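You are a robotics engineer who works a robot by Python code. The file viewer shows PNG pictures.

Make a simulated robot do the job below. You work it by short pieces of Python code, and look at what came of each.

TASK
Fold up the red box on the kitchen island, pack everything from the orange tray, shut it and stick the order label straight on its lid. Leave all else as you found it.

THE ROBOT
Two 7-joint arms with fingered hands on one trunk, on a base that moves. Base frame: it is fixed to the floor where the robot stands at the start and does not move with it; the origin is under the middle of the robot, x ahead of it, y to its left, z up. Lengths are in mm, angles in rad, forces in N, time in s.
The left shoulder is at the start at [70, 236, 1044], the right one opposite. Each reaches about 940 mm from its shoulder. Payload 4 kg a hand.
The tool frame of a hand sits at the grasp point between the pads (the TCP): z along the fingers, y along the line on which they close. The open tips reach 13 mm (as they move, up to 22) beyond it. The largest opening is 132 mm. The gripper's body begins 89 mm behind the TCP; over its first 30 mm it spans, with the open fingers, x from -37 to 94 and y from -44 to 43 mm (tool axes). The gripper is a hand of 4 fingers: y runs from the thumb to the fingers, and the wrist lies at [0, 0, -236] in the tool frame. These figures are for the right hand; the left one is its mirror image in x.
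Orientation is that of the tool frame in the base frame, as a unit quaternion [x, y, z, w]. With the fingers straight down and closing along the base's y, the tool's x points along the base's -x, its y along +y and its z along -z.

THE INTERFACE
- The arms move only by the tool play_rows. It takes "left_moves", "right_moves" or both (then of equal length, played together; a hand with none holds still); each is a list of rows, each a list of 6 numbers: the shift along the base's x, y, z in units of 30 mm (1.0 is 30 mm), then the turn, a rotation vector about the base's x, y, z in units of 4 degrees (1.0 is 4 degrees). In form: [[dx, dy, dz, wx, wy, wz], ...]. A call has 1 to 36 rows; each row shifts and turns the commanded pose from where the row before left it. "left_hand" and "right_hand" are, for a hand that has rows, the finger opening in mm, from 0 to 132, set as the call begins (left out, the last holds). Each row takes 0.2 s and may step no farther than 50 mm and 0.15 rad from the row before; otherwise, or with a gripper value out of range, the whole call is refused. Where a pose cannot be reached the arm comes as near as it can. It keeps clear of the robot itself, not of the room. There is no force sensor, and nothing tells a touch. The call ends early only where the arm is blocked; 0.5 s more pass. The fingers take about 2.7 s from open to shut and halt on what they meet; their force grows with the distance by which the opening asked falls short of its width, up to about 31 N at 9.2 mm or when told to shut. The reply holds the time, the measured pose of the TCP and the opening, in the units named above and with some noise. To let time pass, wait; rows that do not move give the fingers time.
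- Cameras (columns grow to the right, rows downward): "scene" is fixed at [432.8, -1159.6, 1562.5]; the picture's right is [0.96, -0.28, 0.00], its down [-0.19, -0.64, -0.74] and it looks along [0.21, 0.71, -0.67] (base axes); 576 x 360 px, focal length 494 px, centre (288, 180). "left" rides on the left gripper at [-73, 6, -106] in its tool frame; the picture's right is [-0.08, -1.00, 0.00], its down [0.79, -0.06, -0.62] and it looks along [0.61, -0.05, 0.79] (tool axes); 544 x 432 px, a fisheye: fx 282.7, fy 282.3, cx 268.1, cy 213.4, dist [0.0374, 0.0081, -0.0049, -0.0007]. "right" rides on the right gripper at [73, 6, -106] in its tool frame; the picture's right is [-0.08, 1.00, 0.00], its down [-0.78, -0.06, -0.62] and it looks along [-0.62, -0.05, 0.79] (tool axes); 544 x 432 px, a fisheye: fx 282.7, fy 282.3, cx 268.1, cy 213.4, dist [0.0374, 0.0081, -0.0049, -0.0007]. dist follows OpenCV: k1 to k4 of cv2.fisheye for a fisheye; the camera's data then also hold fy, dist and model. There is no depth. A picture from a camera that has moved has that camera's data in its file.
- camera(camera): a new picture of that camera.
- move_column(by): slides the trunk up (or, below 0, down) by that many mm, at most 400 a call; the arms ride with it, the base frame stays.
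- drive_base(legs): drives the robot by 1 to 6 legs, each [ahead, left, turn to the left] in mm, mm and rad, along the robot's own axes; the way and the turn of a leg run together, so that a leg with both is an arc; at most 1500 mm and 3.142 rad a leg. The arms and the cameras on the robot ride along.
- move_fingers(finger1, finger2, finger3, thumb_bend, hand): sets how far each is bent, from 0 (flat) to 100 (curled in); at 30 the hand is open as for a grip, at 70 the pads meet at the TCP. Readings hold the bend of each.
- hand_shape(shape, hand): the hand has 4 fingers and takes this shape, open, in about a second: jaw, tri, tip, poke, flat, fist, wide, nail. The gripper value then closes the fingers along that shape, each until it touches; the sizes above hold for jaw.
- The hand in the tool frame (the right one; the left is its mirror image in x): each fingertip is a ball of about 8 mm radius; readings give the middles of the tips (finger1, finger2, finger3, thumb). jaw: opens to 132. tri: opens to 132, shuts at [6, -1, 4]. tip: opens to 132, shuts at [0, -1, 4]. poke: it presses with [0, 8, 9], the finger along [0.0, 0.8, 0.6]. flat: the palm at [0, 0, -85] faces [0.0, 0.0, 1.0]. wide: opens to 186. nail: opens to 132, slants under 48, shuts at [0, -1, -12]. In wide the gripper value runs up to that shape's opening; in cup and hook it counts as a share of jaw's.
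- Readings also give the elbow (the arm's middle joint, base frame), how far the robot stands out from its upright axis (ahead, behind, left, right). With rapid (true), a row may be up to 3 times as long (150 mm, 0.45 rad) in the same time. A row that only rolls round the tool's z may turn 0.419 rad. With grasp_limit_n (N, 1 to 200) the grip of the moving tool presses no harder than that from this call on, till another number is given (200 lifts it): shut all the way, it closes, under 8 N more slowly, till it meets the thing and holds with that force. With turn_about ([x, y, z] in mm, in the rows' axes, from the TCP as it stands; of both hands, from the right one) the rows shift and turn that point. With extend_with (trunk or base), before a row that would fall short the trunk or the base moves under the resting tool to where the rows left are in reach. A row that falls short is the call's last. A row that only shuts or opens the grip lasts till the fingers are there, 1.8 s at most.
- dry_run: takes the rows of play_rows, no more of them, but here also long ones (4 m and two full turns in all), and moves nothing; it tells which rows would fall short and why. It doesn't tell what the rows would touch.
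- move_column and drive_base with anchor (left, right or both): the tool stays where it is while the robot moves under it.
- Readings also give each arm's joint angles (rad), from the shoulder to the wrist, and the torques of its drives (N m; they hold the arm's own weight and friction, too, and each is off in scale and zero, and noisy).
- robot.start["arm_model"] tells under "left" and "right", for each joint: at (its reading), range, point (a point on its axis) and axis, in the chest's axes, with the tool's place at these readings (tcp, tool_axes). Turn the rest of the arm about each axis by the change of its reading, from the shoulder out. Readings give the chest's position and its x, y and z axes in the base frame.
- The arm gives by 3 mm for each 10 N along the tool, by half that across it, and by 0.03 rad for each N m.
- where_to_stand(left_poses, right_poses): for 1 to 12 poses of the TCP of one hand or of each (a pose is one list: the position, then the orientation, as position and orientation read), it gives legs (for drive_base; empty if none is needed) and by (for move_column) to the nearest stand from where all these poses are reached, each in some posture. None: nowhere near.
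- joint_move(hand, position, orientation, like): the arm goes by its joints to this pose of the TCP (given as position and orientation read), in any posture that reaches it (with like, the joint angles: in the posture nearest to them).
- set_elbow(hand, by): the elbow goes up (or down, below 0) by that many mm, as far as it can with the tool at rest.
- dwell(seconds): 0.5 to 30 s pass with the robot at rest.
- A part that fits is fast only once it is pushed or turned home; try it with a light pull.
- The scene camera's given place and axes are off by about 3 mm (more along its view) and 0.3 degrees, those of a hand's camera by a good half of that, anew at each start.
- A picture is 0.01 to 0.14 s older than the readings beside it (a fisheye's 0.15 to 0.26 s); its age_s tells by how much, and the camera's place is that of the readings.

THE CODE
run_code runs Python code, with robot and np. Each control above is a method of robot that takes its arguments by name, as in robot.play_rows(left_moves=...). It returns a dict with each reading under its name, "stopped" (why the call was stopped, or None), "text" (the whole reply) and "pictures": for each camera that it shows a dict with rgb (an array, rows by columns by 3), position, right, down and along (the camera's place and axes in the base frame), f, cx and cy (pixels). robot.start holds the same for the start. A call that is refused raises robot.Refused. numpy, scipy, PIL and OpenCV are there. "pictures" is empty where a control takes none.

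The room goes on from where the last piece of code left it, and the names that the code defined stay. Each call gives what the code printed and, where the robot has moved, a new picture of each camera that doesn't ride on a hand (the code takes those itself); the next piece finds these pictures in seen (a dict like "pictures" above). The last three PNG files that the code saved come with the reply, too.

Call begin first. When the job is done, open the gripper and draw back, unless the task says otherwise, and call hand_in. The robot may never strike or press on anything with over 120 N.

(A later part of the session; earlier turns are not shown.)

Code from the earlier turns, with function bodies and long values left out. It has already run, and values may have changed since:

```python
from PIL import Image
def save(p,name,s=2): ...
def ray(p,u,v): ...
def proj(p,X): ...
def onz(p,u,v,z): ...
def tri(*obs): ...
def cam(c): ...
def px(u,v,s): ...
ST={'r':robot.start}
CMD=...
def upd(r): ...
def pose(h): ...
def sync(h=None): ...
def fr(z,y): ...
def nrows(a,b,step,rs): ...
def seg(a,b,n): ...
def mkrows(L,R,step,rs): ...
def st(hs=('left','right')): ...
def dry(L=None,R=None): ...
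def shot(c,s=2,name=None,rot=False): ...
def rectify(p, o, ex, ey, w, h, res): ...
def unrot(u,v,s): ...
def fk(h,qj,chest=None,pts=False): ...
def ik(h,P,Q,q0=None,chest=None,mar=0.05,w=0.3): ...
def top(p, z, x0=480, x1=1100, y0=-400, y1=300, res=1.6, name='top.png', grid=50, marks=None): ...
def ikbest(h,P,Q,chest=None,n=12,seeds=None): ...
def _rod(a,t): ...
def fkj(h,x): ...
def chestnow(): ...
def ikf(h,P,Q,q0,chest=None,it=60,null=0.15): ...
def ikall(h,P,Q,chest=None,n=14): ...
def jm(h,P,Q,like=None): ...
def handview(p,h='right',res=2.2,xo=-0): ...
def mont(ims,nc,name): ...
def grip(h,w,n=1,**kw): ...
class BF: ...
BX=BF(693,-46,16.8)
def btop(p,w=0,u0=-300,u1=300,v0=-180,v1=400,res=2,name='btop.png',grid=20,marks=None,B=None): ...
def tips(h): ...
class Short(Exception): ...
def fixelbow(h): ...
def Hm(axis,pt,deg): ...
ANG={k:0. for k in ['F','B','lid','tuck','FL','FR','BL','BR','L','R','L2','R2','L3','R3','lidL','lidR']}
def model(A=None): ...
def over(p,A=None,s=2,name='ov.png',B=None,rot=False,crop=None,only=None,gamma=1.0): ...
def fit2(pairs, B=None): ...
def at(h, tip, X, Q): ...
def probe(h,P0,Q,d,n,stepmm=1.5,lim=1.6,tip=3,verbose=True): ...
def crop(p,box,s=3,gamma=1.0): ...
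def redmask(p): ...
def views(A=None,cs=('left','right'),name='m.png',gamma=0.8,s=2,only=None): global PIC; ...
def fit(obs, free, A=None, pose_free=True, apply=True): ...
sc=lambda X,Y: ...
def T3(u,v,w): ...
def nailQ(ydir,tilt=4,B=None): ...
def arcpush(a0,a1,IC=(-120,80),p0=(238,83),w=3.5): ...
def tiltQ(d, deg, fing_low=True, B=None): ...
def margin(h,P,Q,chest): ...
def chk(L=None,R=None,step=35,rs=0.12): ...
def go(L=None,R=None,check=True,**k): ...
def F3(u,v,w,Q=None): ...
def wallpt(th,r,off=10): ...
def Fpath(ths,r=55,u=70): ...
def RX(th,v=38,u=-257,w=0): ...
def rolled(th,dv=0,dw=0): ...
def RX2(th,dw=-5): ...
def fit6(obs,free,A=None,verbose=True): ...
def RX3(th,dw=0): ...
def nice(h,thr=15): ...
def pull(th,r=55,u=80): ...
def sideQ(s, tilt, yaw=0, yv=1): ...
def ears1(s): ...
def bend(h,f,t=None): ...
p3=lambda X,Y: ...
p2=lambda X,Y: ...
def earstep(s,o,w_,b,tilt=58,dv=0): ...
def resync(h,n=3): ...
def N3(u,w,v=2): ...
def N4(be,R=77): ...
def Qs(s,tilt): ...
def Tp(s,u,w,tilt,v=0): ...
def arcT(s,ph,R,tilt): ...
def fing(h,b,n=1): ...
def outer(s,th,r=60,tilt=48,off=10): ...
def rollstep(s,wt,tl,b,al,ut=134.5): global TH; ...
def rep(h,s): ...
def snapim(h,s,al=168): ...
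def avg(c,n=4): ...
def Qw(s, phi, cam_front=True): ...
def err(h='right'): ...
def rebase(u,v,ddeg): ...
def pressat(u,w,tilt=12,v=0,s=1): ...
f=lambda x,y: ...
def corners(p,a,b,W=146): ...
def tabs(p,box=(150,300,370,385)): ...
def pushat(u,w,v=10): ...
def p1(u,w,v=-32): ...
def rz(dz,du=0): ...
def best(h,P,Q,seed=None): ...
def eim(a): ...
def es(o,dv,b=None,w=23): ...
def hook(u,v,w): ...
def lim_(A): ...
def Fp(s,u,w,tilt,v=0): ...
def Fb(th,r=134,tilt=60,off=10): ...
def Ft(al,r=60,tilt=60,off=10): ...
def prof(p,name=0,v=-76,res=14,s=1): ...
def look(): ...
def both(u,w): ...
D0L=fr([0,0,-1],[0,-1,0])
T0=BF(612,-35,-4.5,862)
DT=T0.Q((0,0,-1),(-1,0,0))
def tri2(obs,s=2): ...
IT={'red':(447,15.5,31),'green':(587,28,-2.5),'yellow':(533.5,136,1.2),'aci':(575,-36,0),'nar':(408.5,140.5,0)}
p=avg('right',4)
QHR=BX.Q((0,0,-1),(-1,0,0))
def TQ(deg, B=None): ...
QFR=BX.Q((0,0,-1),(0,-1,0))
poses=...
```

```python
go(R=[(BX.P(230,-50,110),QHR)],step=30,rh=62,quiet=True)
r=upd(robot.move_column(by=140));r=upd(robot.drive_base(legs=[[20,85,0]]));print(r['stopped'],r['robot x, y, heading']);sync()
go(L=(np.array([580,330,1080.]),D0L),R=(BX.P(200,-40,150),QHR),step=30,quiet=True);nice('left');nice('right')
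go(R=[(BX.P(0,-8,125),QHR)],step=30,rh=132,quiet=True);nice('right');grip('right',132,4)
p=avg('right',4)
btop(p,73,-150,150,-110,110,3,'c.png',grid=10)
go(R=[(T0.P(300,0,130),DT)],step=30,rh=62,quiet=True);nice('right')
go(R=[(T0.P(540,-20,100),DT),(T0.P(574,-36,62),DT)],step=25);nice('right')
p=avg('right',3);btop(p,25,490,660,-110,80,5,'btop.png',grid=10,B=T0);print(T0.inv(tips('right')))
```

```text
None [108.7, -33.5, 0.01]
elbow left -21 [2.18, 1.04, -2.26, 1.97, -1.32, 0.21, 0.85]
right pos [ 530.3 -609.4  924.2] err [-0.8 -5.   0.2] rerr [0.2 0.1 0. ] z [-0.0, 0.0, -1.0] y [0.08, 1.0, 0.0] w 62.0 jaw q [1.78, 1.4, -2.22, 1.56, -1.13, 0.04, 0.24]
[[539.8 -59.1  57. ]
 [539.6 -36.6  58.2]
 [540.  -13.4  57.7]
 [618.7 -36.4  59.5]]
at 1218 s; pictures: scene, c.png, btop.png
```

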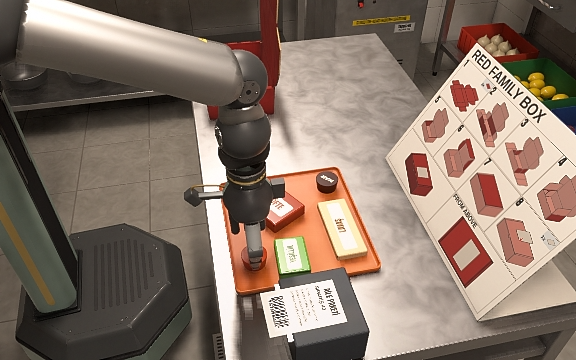

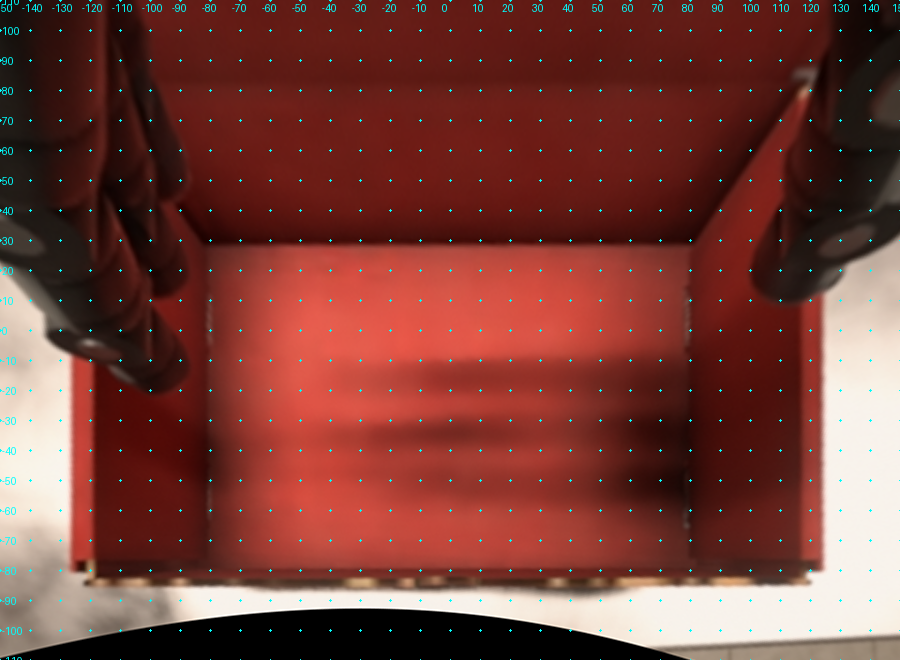

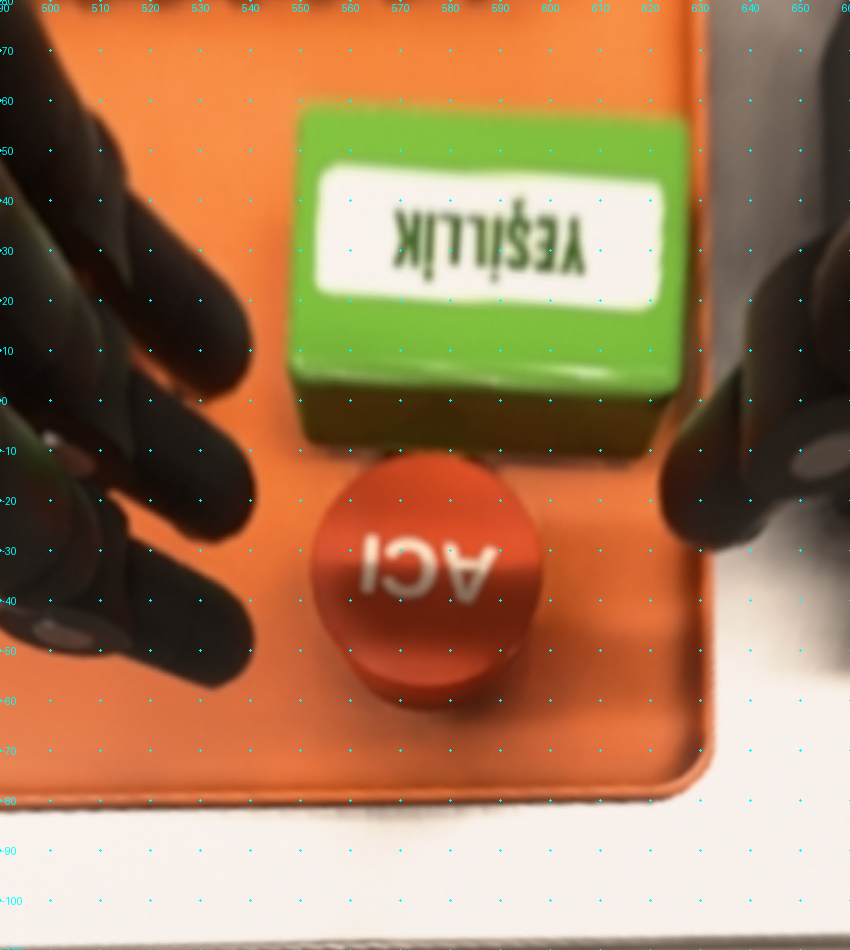

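```python
rebase(-1.2,0.7,0.1);QHR=BX.Q((0,0,-1),(-1,0,0));QFR=BX.Q((0,0,-1),(0,-1,0))
resync('right',3)
go(R=[(T0.P(574.5,-33.5,45),DT)],step=8,quiet=True)
go(R=[(T0.P(574.5,-33.5,19),DT)],step=5);print(T0.inv(tips('right')))
grip('right',0,10,grasp_limit_n=8);st(['right']);print(T0.inv(tips('right')))
pa=cam('right')
go(R=[(T0.P(574.5,-33.5,50),DT)],step=6)
pb=cam('right');mont([Image.fromarray(p['rgb']) for p in (pa,pb)],2,'m.png')
```

```text
BX [619.9 -27.  862. ] -6.6
right pos [ 534.1 -605.   883.4] err [0.6 0.1 2.4] rerr [0.1 0.1 0. ] z [-0.0, 0.0, -1.0] y [0.08, 1.0, 0.0] w 62.0 jaw q [1.66, 1.34, -2.23, 1.5, -0.99, 0.06, 0.26]
[[535.2 -55.7  16.1]
 [534.9 -33.2  17.3]
 [535.3 -10.   16.8]
 [614.  -32.9  18.8]]
right pos [ 534.  -604.8  880.6] err [ 0.5  0.3 -0.4] rerr [ 0.2  0.1 -0.1] z [-0.0, 0.0, -1.0] y [0.08, 1.0, 0.0] w 31.1 jaw q [1.65, 1.34, -2.23, 1.5, -0.99, 0.06, 0.27]
[[559.4 -57.   12.4]
 [546.5 -32.7  12.3]
 [559.3 -10.7  13.3]
 [604.  -33.2  15.4]]
right pos [ 532.5 -604.6  912.4] err [-1.   0.5  0.4] rerr [ 0.1  0.1 -0.1] z [-0.0, 0.0, -1.0] y [0.08, 1.0, 0.0] w 31.1 jaw q [1.72, 1.38, -2.19, 1.55, -1.09, 0.04, 0.26]
at 1227 s; pictures: scene, m.png
```

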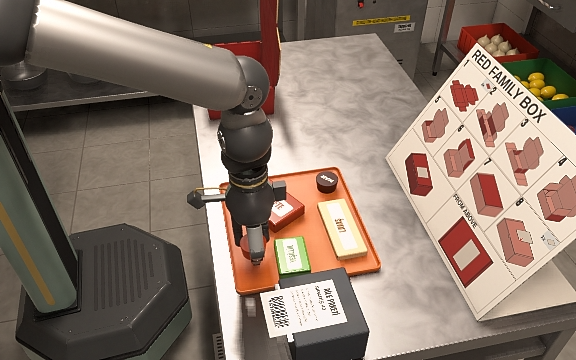

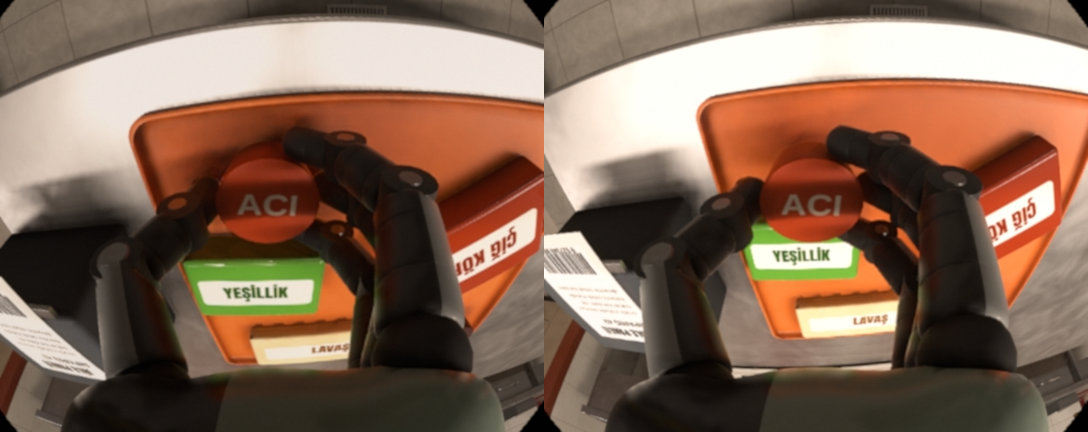

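```python
def carry_to_box(u,v,Q,w0=125,via=None):
    P=T0.inv(CMD['right'][0])
    go(R=[(T0.P(P[0]-20,P[1],100),CMD['right'][1]),(T0.P(min(P[0],400),0,w0),CMD['right'][1])],step=20,quiet=True);nice('right')
    go(R=[(BX.P(200,-20,w0),Q),(BX.P(u,v,w0),Q)],step=20,rs=0.08,quiet=True);nice('right')
carry_to_box(38,-33,QHR)
go(R=(BX.P(38,-33,45),QHR),step=10);print(BX.inv(tips('right')))
pa=cam('right')
for w in (26,21,19):
    go(R=(BX.P(38,-33,w),QHR),step=4,quiet=True);print(w,BX.inv(pose('right')[0]),np.round(ST['r']['right_joint torques'][:4],1))
pb=cam('right');mont([Image.fromarray(p['rgb']) for p in (pa,pb)],2,'m.png')
```

```text
elbow right 41 [1.81, 0.2, -2.06, 1.8, -1.08, 0.13, 1.7]
right pos [583.2 -60.3 908.3] err [0.4 0.6 1.3] rerr [ 0.2  0.1 -0.2] z [-0.0, 0.0, -1.0] y [0.12, 0.99, 0.0] w 30.2 jaw q [1.67, 0.15, -2.15, 1.7, -1.0, 0.03, 1.65]
[[ 23.2 -55.4  41.1]
 [ 10.  -32.3  41.7]
 [ 23.5  -9.9  41.3]
 [ 66.9 -32.2  42.2]]
26 [ 37.1 -32.5  27.2] [20.1 -0.4  9.2 -0.8]
21 [ 38.5 -33.2  22. ] [20.2 -1.   9.  -0.6]
19 [ 38.9 -32.1  19.9] [20.1 -1.2  9.3 -0.6]
at 1242 s; pictures: scene, m.png
```

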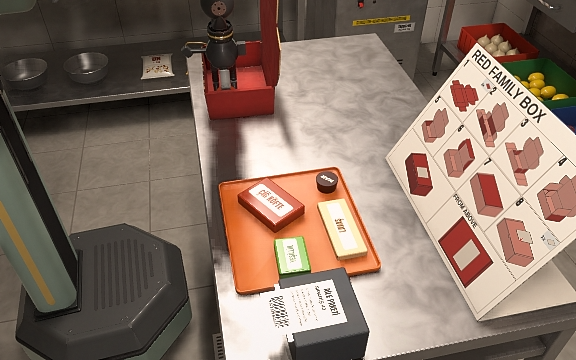

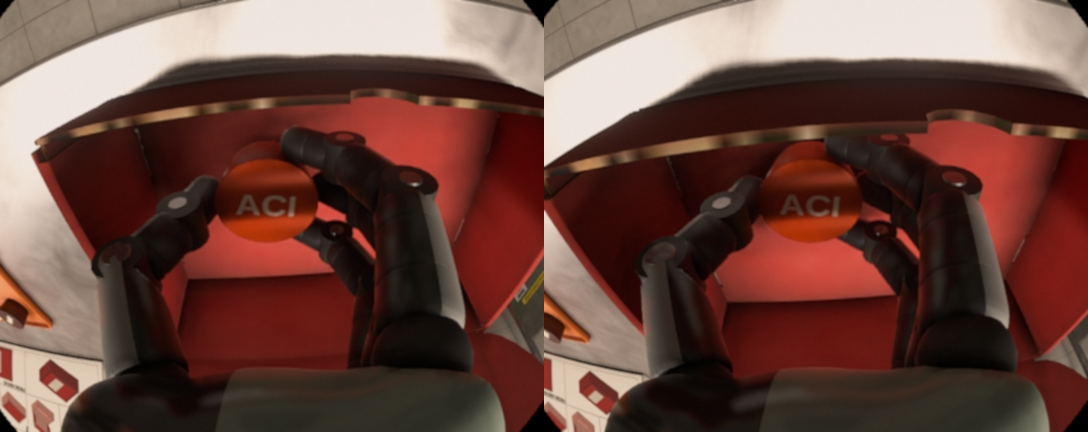

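```python
go(R=(BX.P(38,-33,16.5),QHR),step=2,quiet=True);print(BX.inv(pose('right')[0]),np.round(ST['r']['right_joint torques'][:4],1))
grip('right',58,6);print(BX.inv(tips('right')))
go(R=(BX.P(38,-30,125),QHR),step=12,quiet=True)
p=avg('right',2);btop(p,25,-130,130,-100,100,3,'c.png',grid=10)
def to_tray(u,v,Q,w=62,rh=None):
    go(R=[(BX.P(200,-20,125),CMD['right'][1])],step=25,rh=rh,quiet=True);nice('right')
    go(R=[(T0.P(380,30,120),Q),(T0.P(u,v,100),Q)],step=25,quiet=True);nice('right')
    go(R=[(T0.P(u,v,w),Q)],step=15)
to_tray(408,142,DT)
p=avg('right',3);btop(p,25,340,510,70,200,5,'btop.png',grid=10,B=T0);print(T0.inv(tips('right')))
```

```text
[ 38.9 -32.4  17.5] [20.3 -0.4  8.7 -0.3]
[[  2.5 -55.7  13.2]
 [  1.9 -32.5  12.8]
 [  1.7  -8.9  12.6]
 [ 78.1 -33.1  13.7]]
elbow right -15 [1.88, 0.64, -2.17, 2.01, -1.09, 0.06, 1.44]
right pos [ 724.1 -454.7  924.3] err [ 2.5 -1.8  0.3] rerr [ 0.5 -0.1 -0.1] z [0.0, 0.01, -1.0] y [0.08, 1.0, 0.01] w 57.8 jaw q [1.62, 0.75, -2.14, 1.13, -1.09, 0.26, 0.53]
[[373.  121.4  58.1]
 [372.4 144.6  57.8]
 [372.1 168.2  57.6]
 [448.6 144.1  58.4]]
at 1255 s; pictures: scene, c.png, btop.png
```

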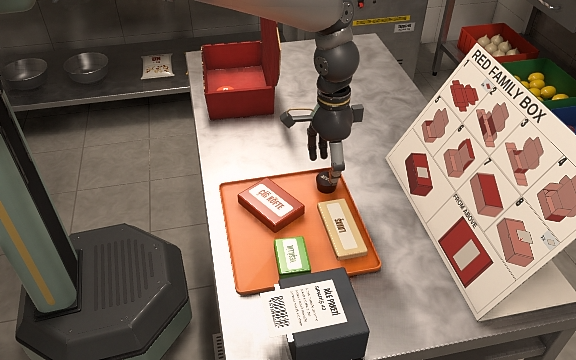

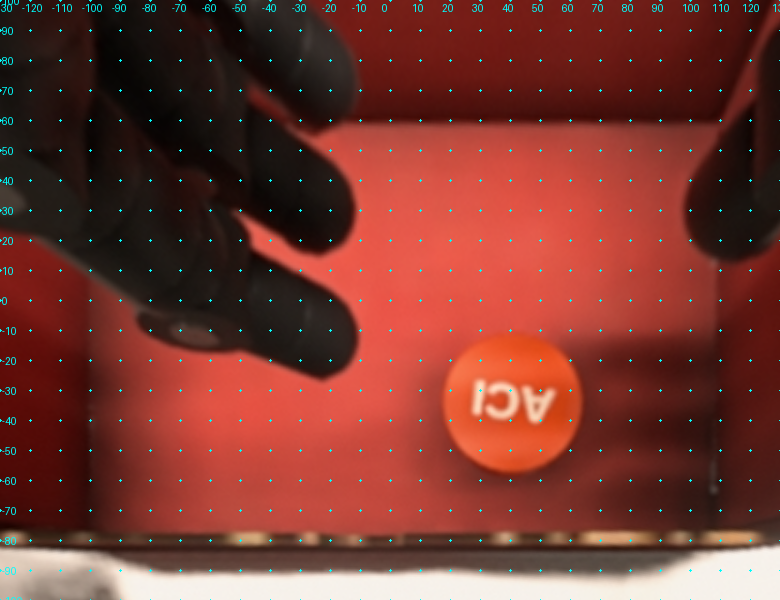

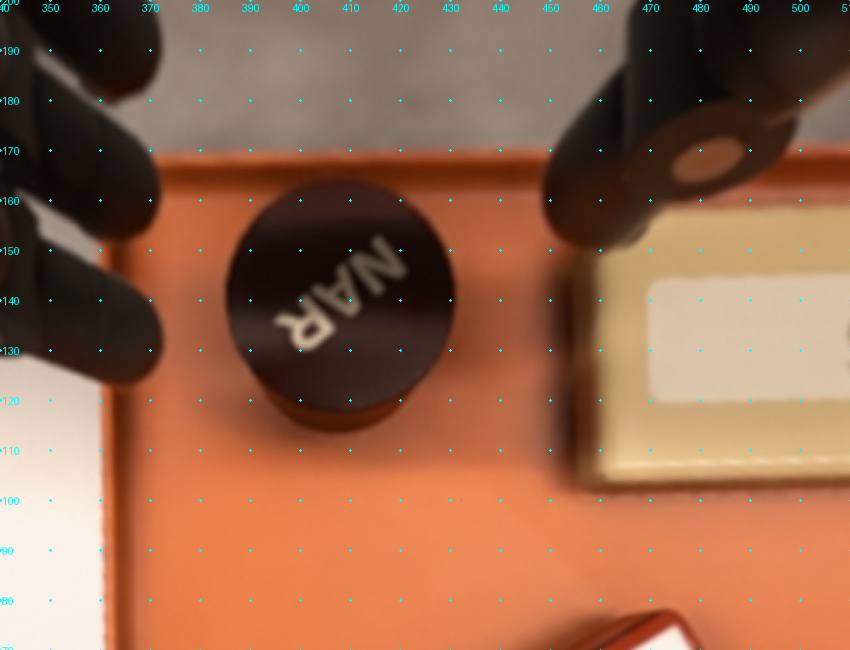

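```python
go(R=[(T0.P(407,138.5,40),DT)],step=8,quiet=True)
go(R=[(T0.P(407,138.5,20),DT)],step=4);print(T0.inv(tips('right')))
grip('right',0,10,grasp_limit_n=8);st(['right']);print(T0.inv(tips('right')))
pa=cam('right')
go(R=[(T0.P(407,138.5,50),DT)],step=6)
pb=cam('right');mont([Image.fromarray(p['rgb']) for p in (pa,pb)],2,'m.png')
```

```text
right pos [ 719.3 -450.8  882.8] err [1.2 0.8 0.8] rerr [ 0.5 -0.1 -0.1] z [0.0, 0.01, -1.0] y [0.08, 1.0, 0.01] w 57.8 jaw q [1.53, 0.72, -2.13, 1.08, -1.02, 0.24, 0.52]
[[369.5 116.4  16.6]
 [368.9 139.6  16.3]
 [368.6 163.2  16.1]
 [445.1 139.   16.9]]
right pos [ 719.4 -450.7  883.1] err [1.3 0.9 1.1] rerr [ 0.5 -0.1 -0.1] z [0.0, 0.01, -1.0] y [0.08, 1.0, 0.01] w 31.0 jaw q [1.53, 0.72, -2.13, 1.08, -1.02, 0.24, 0.52]
[[398.  116.3  15.5]
 [379.5 139.5  16.3]
 [387.6 163.5  17. ]
 [436.1 139.6  17.5]]
right pos [ 719. -452.  912.] err [ 0.9 -0.4  0. ] rerr [ 0.5 -0.1 -0.1] z [0.0, 0.01, -1.0] y [0.08, 1.0, 0.01] w 30.9 jaw q [1.59, 0.76, -2.12, 1.14, -1.08, 0.23, 0.53]
at 1263 s; pictures: scene, m.png
```

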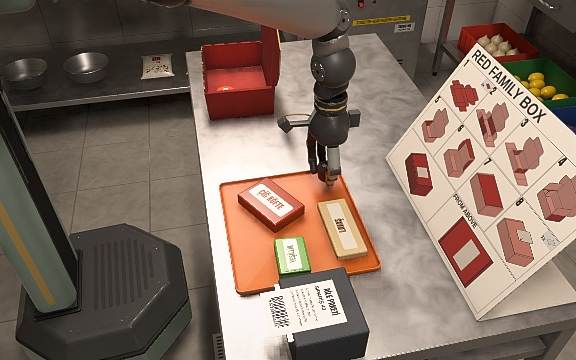

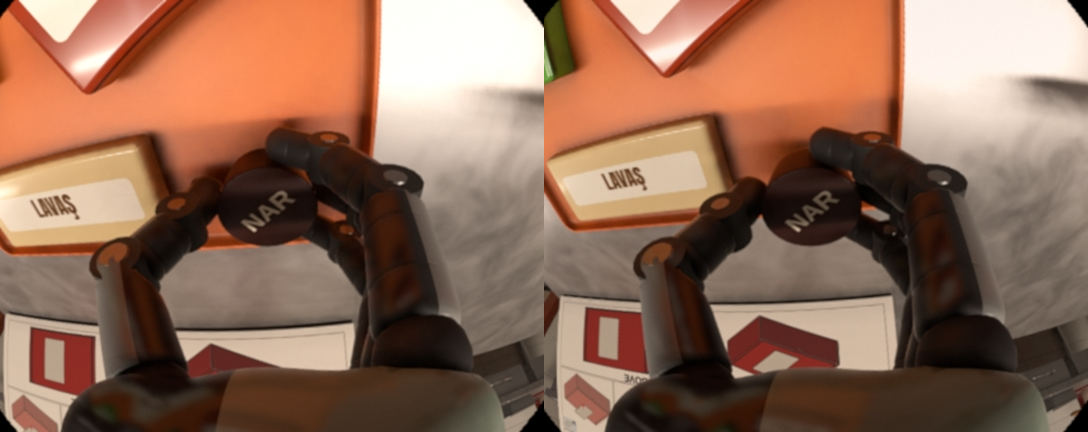

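```python
Q3=Qw(1,3)
carry_to_box(38,10,Q3)
go(R=[(BX.P(38,20,80),Q3),(BX.P(38,20,40),Q3)],step=10);print(BX.inv(tips('right')))
pa=cam('right')
for w in (26,21,18.5):
    go(R=(BX.P(38,20,w),Q3),step=3,quiet=True);print(w,BX.inv(pose('right')[0]),np.round(ST['r']['right_joint torques'][:4],1))
pb=cam('right')
grip('right',60,6);print(BX.inv(tips('right')))
go(R=[(BX.P(38,19,70),Q3),(BX.P(38,0,125),QHR)],step=12,quiet=True)
p=avg('right',2);btop(p,25,-130,130,-100,100,3,'c.png',grid=10)
mont([Image.fromarray(p['rgb']) for p in (pa,pb)],2,'m.png')
QR=TQ(121);print(np.round(T0.M.T@QR.as_matrix(),2))
to_tray(447,15.5,QR,62,rh=102)
p=avg('right',3);btop(p,25,360,540,-70,110,5,'btop.png',grid=10,B=T0);print(T0.inv(tips('right')))
```

```text
elbow right 31 [1.8, 0.19, -2.09, 1.68, -1.07, 0.11, 1.61]
right pos [636.6 -68.5 902. ] err [ 1.2 -1.5  0. ] rerr [ 0.3 -0.1 -0.2] z [0.05, -0.0, -1.0] y [0.12, 0.99, 0.01] w 30.3 jaw q [1.64, 0.14, -2.16, 1.53, -0.99, 0.03, 1.52]
[[31.2 -1.3 33.4]
 [13.1 21.8 34.8]
 [21.  45.4 37.1]
 [69.5 21.8 35.8]]
26 [38.  20.8 26.8] [21.  -1.   8.5 -1.6]
21 [38.2 21.2 22.3] [20.9 -0.8  8.6 -0.9]
18.5 [38.9 22.1 19.5] [21.3 -1.4  8.9 -1.3]
[[ 0.9 -1.2 14.4]
 [ 0.5 23.  14.9]
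 [ 1.9 46.  15.5]
 [79.6 21.5 15.7]]
[[ 0.9  0.5  0. ]
 [ 0.5 -0.9  0. ]
 [ 0.   0.  -1. ]]
elbow right -17 [1.81, 1.18, -2.13, 1.71, -1.23, 0.05, -1.5]
right pos [ 591.3 -483.3  923. ] err [-1.1 -1.5 -1. ] rerr [ 0.1  0.4 -0.1] z [-0.01, 0.0, -1.0] y [-0.9, -0.44, 0.0] w 100.7 jaw q [1.7, 1.14, -2.15, 1.66, -1.12, 0.02, -1.52]
[[498.7 -24.   55.5]
 [479.1 -36.   55.5]
 [458.8 -47.8  55.1]
 [417.7  65.1  56.8]]
at 1291 s; pictures: scene, c.png, m.png, btop.png
```

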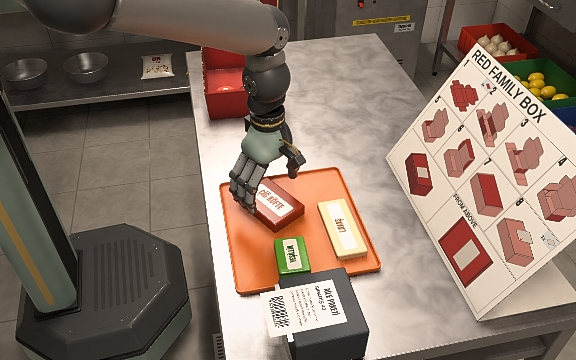

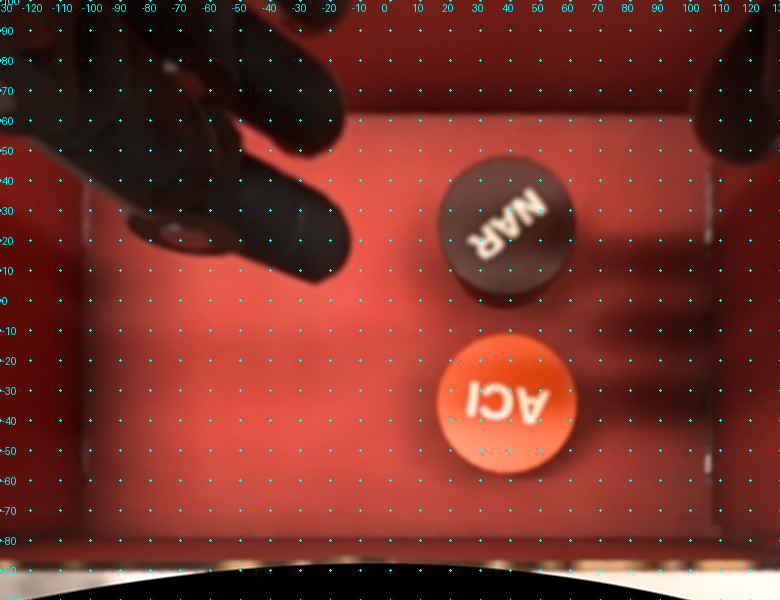

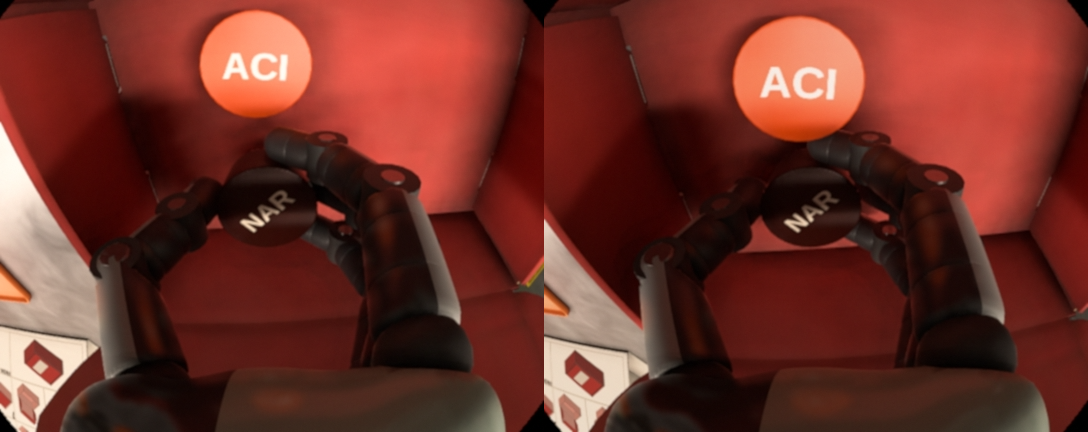

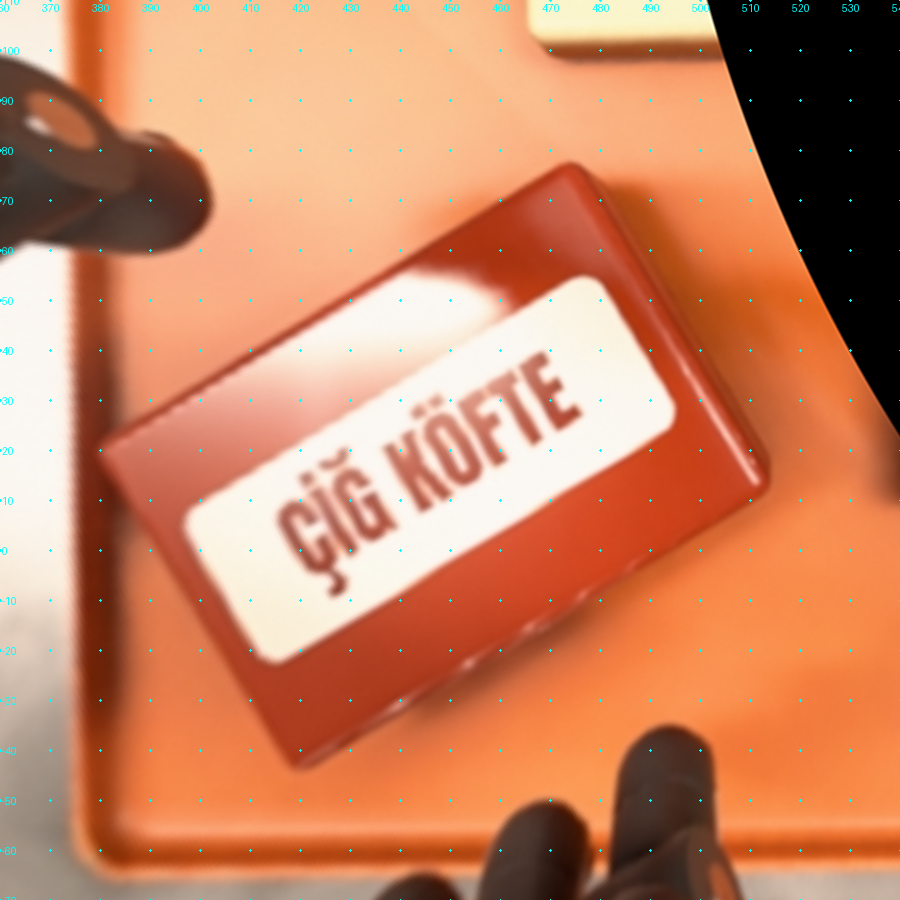

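```python
print(IT)
print(ANG)
print(st())
```

```text
{'red': (447, 15.5, 31), 'green': (587, 28, -2.5), 'yellow': (533.5, 136, 1.2), 'aci': (575, -36, 0), 'nar': (408.5, 140.5, 0)}
{'F': 87, 'B': 86.5, 'lid': 0.0, 'tuck': 0.0, 'FL': 90, 'FR': 90, 'BL': 90, 'BR': 90, 'L': 90, 'R': 90, 'L2': 88, 'R2': 90, 'L3': 92, 'R3': 90, 'lidL': 0.0, 'lidR': 0.0}
left pos [ 580.7  324.4 1082.6] err [ 0.7 -5.6  2.6] rerr [ 0.3 -0.1 -0.1] z [0.0, 0.01, -1.0] y [-0.0, -1.0, -0.01] w 58.6 jaw q [2.17, 1.04, -2.24, 1.97, -1.34, 0.21, 0.84]
right pos [ 591.3 -483.3  923. ] err [-1.1 -1.5 -1. ] rerr [ 0.1  0.4 -0.1] z [-0.01, 0.0, -1.0] y [-0.9, -0.44, 0.0] w 100.7 jaw q [1.7, 1.14, -2.15, 1.66, -1.12, 0.02, -1.52]
None
at 1291 s; pictures: none, as the robot has not moved
```

```python
p=shot('right'); ps=shot('scene'); pl=shot('left')
```

```text
at 1291 s; pictures: right.png, scene.png, left.png
```

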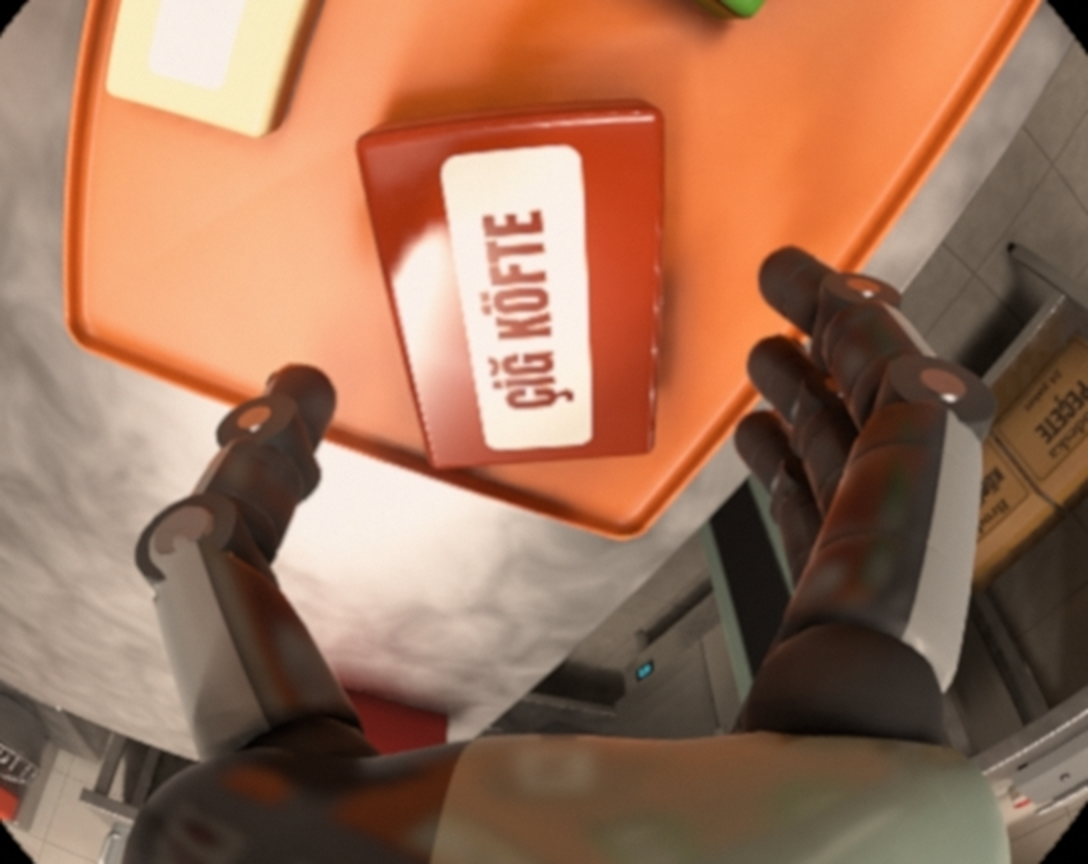

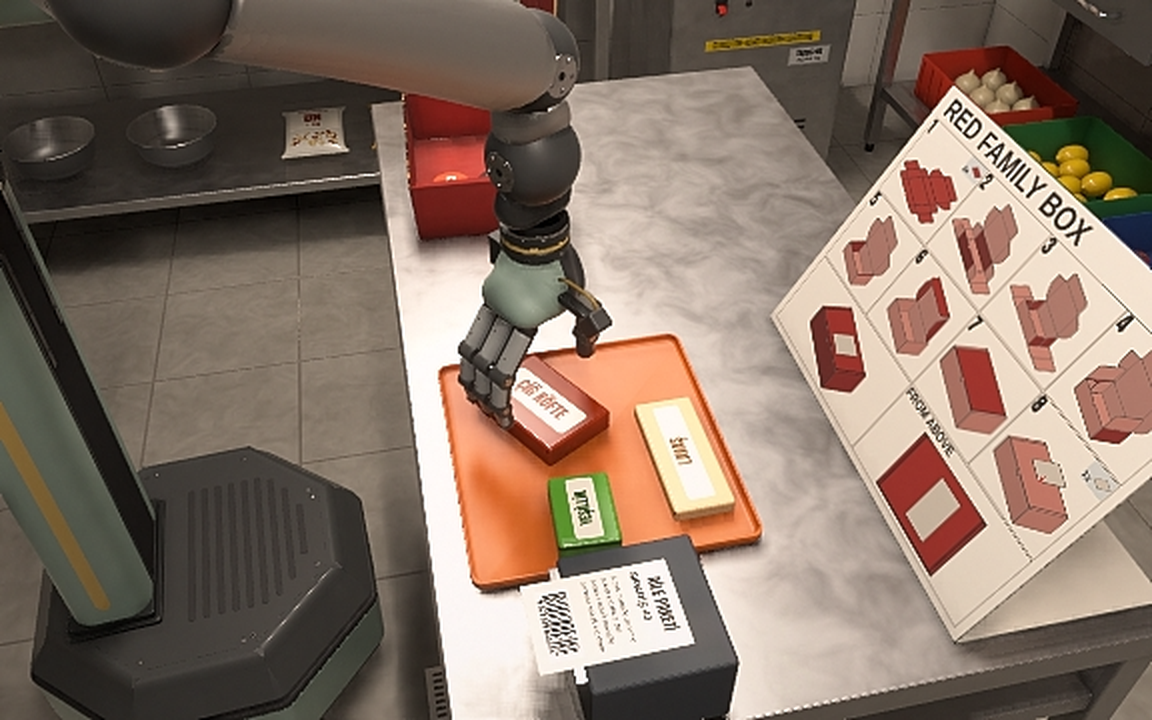

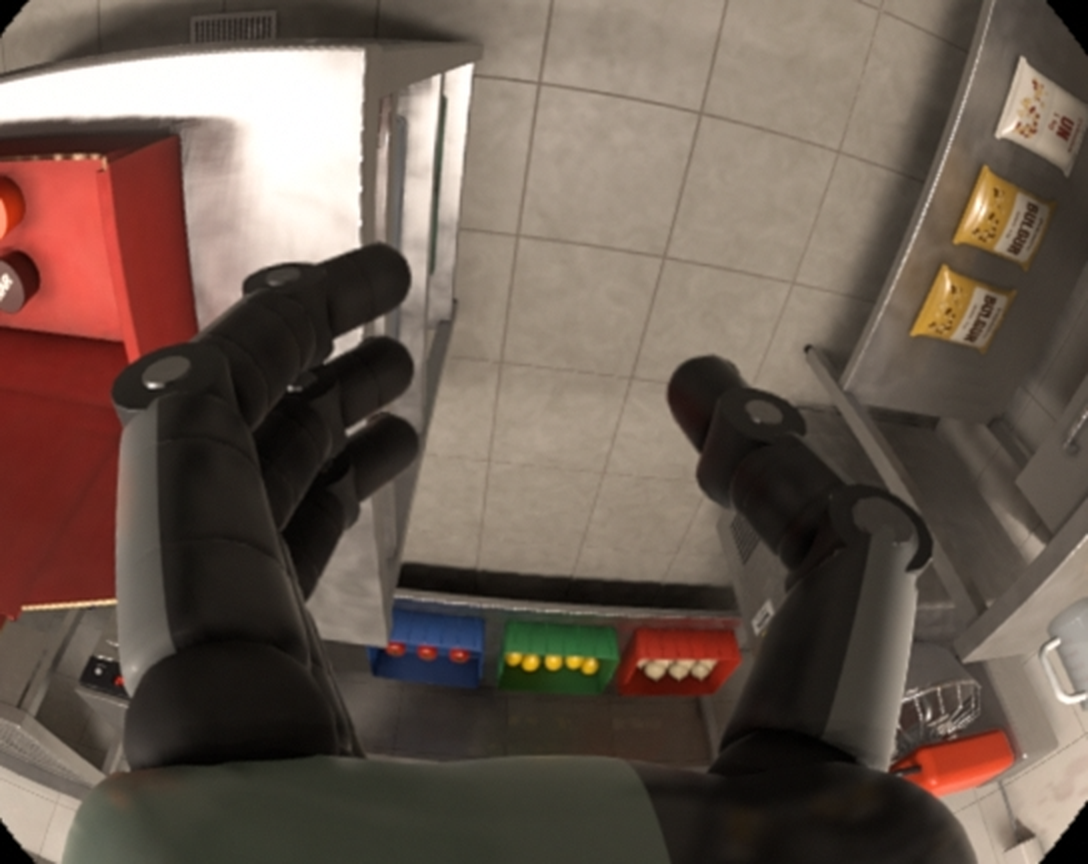

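```python
QR=TQ(121)
go(R=[(T0.P(447,16.5,40),QR),(T0.P(447,16.5,19),QR)],step=10)
grip('right',0,3,grasp_limit_n=12); st(['right']); print(np.round([T0.inv(t) for t in tips('right')],1) if not isinstance(tips('right'),dict) else tips('right'))
p=shot('right')
```

```text
right pos [ 593.2 -483.3  880.6] err [-0.2 -1.4 -0.4] rerr [ 0.1  0.4 -0.1] z [-0.01, 0.0, -1.0] y [-0.9, -0.44, 0.0] w 100.7 jaw q [1.6, 1.09, -2.15, 1.59, -1.01, 0.01, -1.53]
right pos [ 593.6 -483.1  880.9] err [ 0.2 -1.2 -0.1] rerr [ 0.1  0.4 -0.1] z [-0.01, 0.0, -1.0] y [-0.9, -0.44, 0.0] w 74.1 jaw q [1.6, 1.09, -2.15, 1.59, -1.01, 0.01, -1.53]
[[490.7  -9.3  14.1]
 [471.1 -21.1  14.2]
 [451.1 -32.5  13.6]
 [423.2  59.3  15. ]]
at 1294 s; pictures: scene, right.png
```

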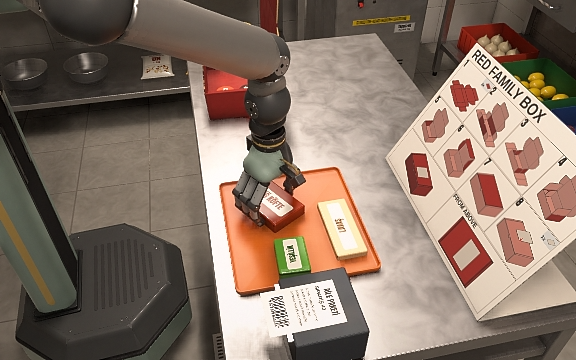

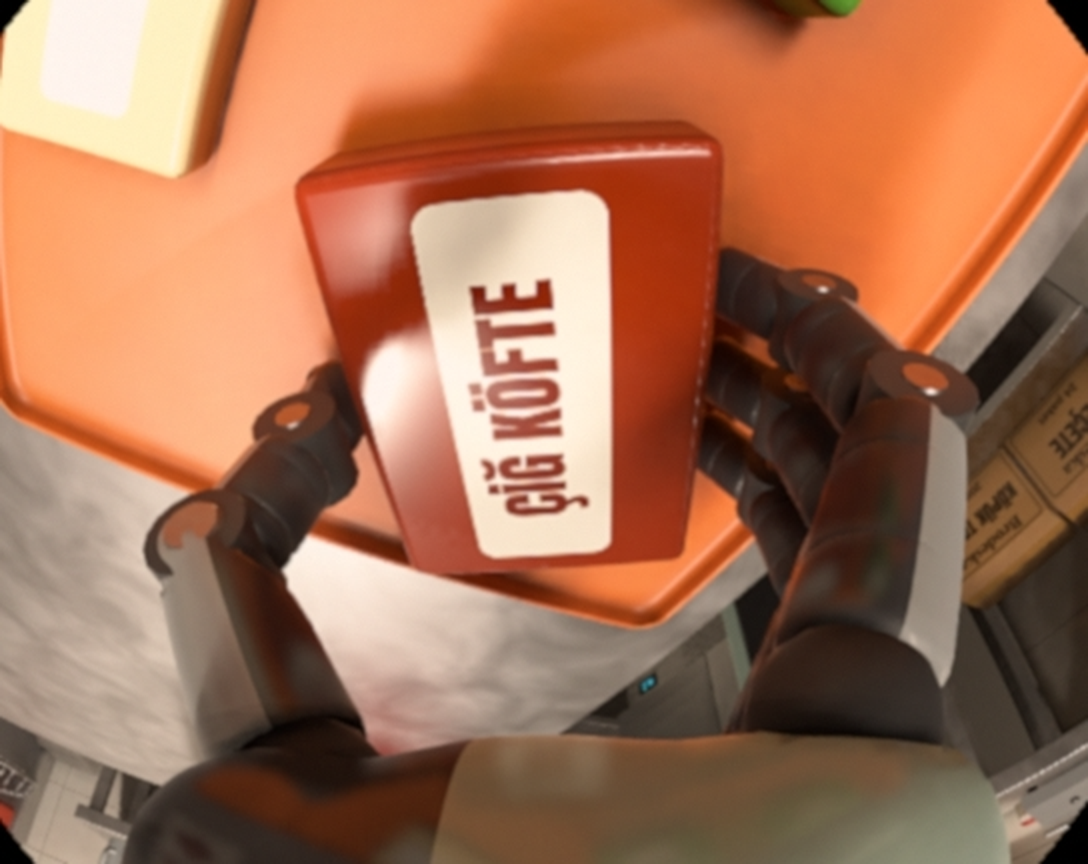

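```python
go(R=[(T0.P(447,16.5,45),QR)],step=7,grasp_limit_n=16)
p=shot('right'); print(np.round([T0.inv(t) for t in tips('right')],1))
```

```text
right pos [ 594.3 -484.4  907.4] err [ 0.9 -2.5  0.4] rerr [ 0.1  0.2 -0.1] z [-0.0, 0.0, -1.0] y [-0.9, -0.44, 0.0] w 73.5 jaw q [1.65, 1.13, -2.13, 1.63, -1.08, 0.01, -1.53]
[[491.9  -8.5  40.5]
 [472.3 -20.3  40.6]
 [452.3 -31.7  40. ]
 [423.6  59.6  41.8]]
at 1296 s; pictures: scene, right.png
```

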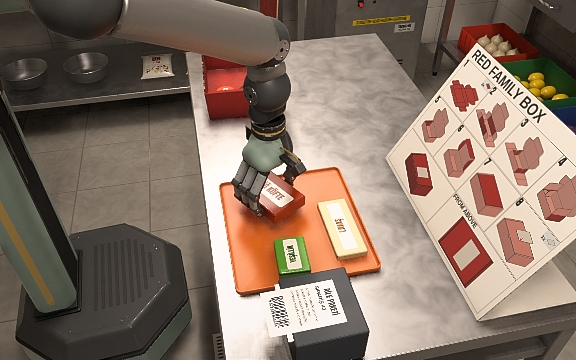

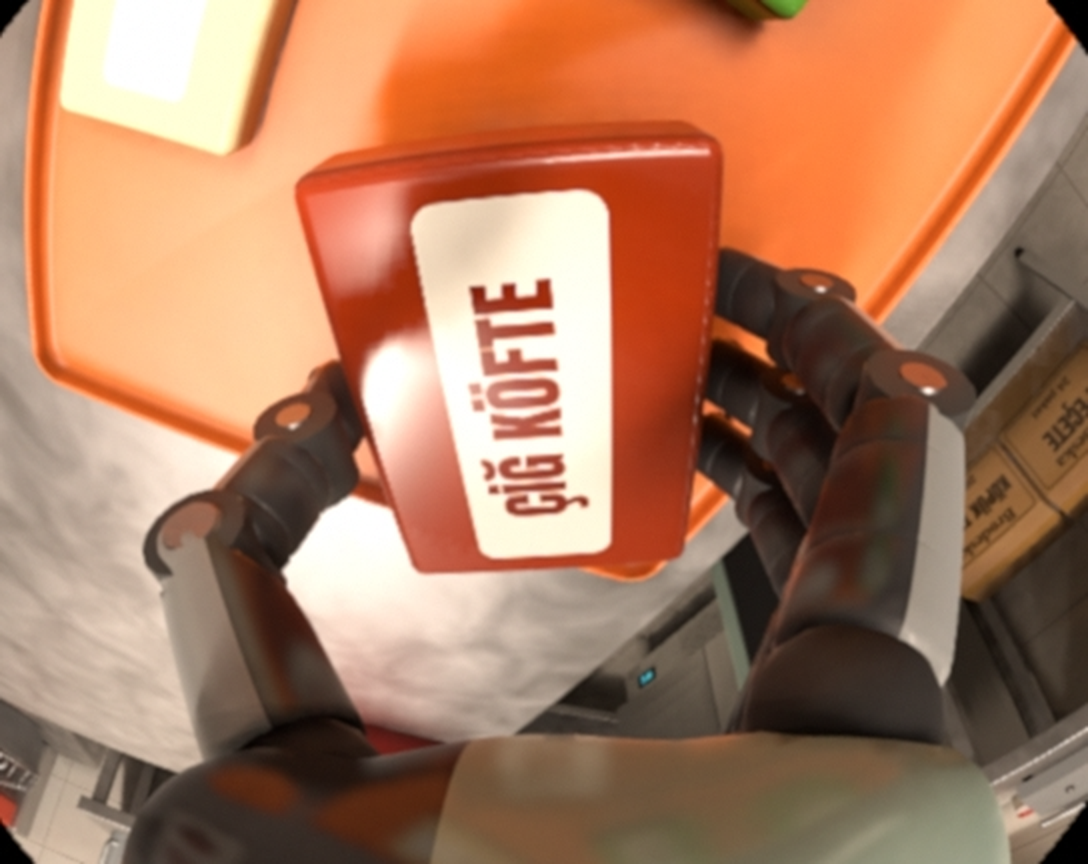

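```python
QFR=BX.Q((0,0,-1),(0,-1,0))
carry_to_box(-44,-4,QFR,w0=125); st(['right'])
p=shot('right'); im=btop(p,w=0,u0=-160,u1=160,v0=-120,v1=120,res=3,name='btop.png'); views(cs=('left',))
```

```text
elbow right 32 [1.78, -0.04, -2.07, 1.47, -1.09, 0.26, 0.07]
right pos [621.1  16.  987.1] err [ 0.1 -1.2  0.1] rerr [ 0.1  0.2 -0. ] z [-0.0, 0.0, -1.0] y [-0.99, 0.12, 0.0] w 73.5 jaw q [1.78, -0.04, -2.07, 1.47, -1.09, 0.26, 0.07]
at 1304 s; pictures: scene, right.png, btop.png, ov_left.png
```

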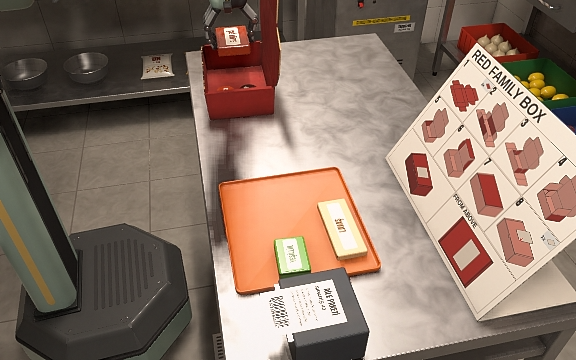

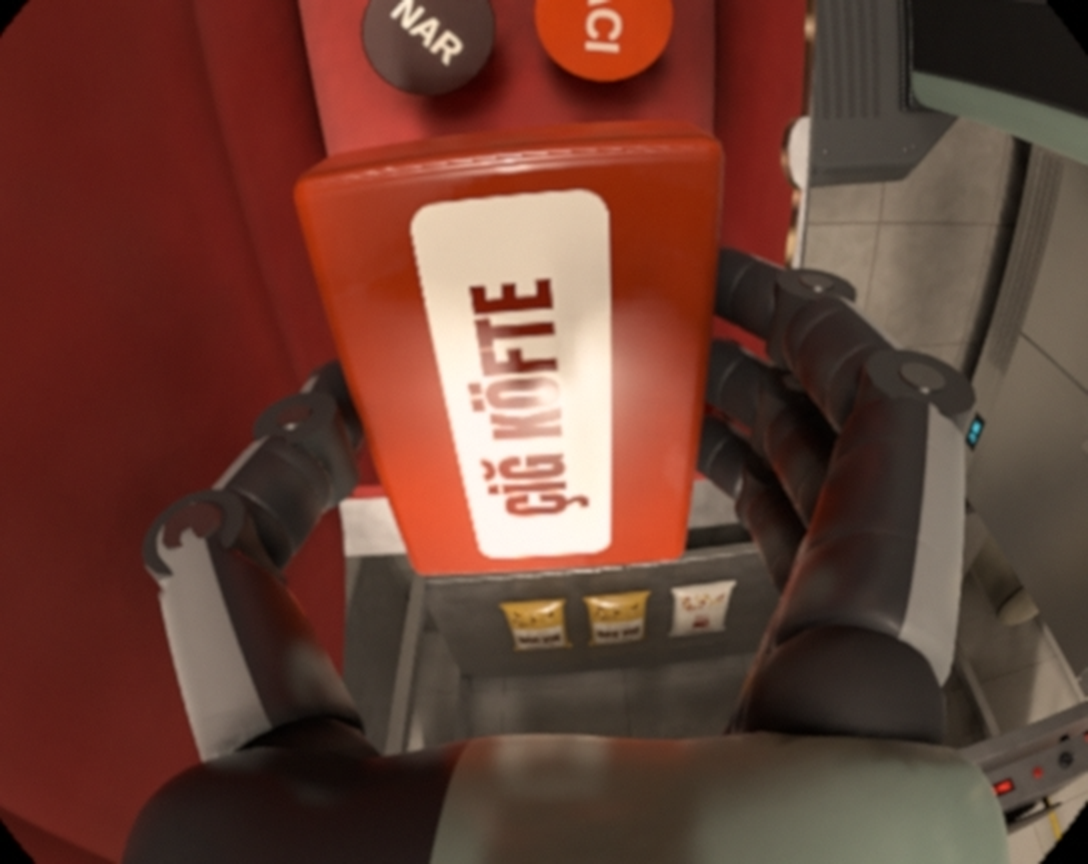

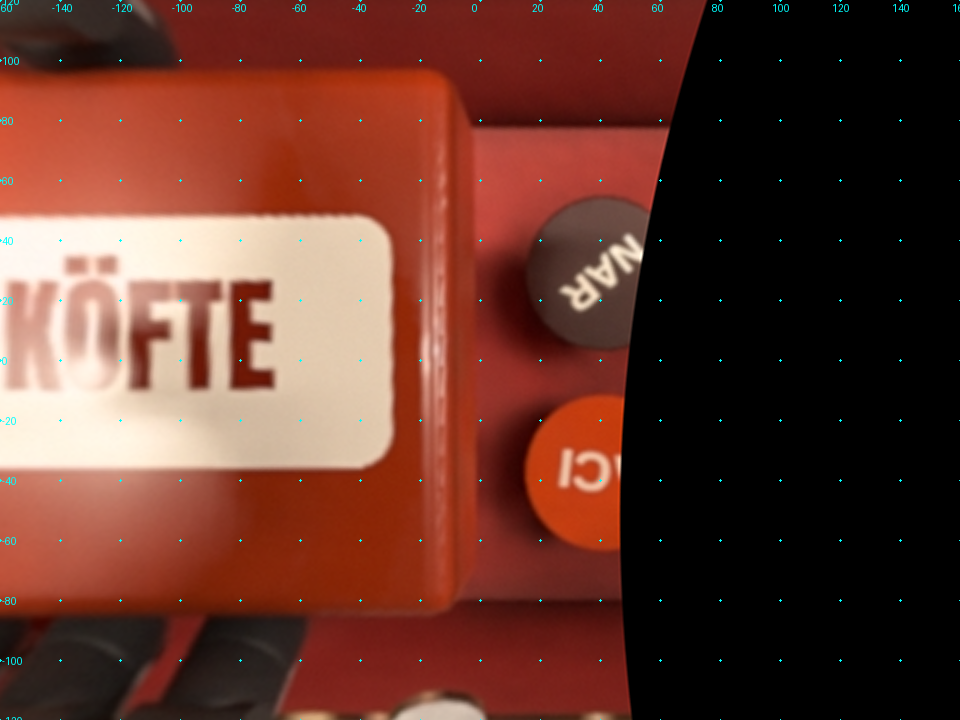

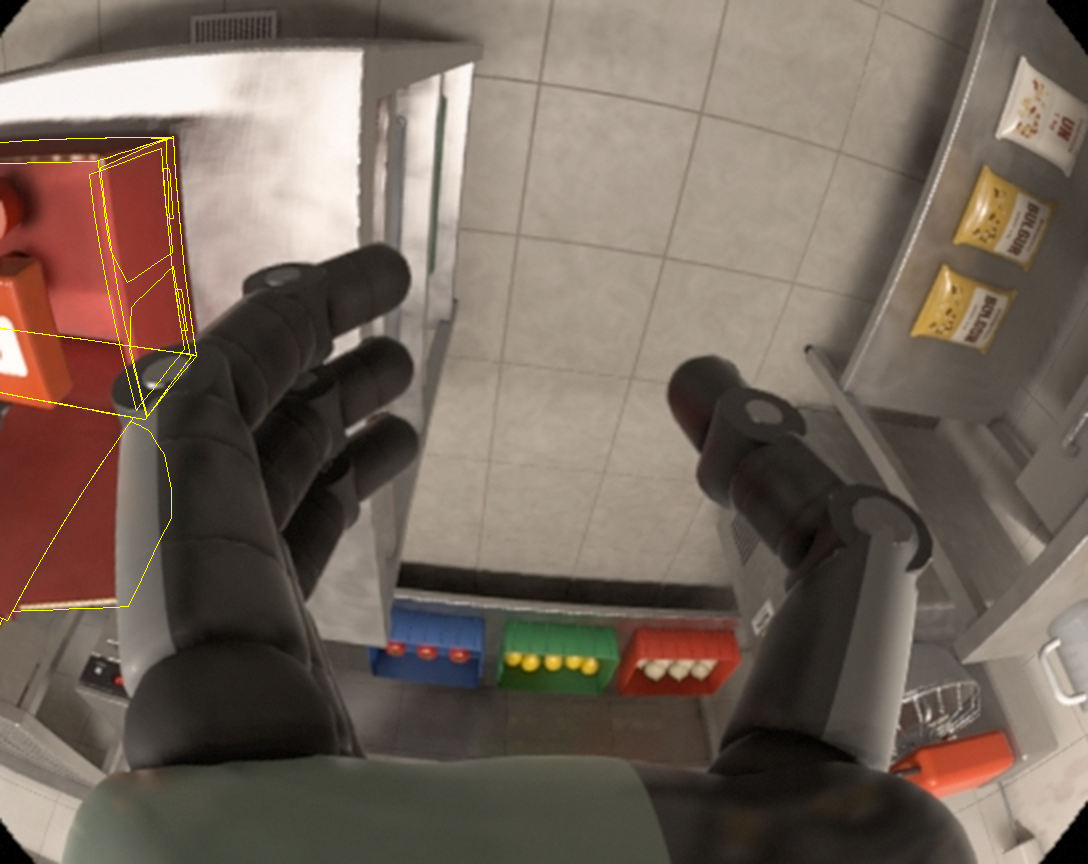

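```python
go(R=[(BX.P(-44,-1,95),QFR)],step=10)
p=cam('right'); a=btop(p,w=95+7,u0=-140,u1=80,v0=-100,v1=100,res=3,name=None); b=btop(p,w=74,u0=-140,u1=80,v0=-100,v1=100,res=3,name=None); mont([a,b],2,'m.png')
print(np.round([BX.inv(t) for t in tips('right')],1))
```

```text
right pos [625.2  14.5 957.1] err [ 1.2 -2.3  0.1] rerr [ 0.1  0.2 -0. ] z [-0.0, 0.0, -1.0] y [-0.99, 0.12, 0.0] w 73.5 jaw q [1.72, -0.05, -2.1, 1.42, -1.06, 0.23, 0.05]
[[-18.7 -43.8  90.4]
 [-41.6 -43.9  90.4]
 [-64.6 -43.3  89.7]
 [-42.4  49.8  91.4]]
at 1305 s; pictures: scene, m.png
```

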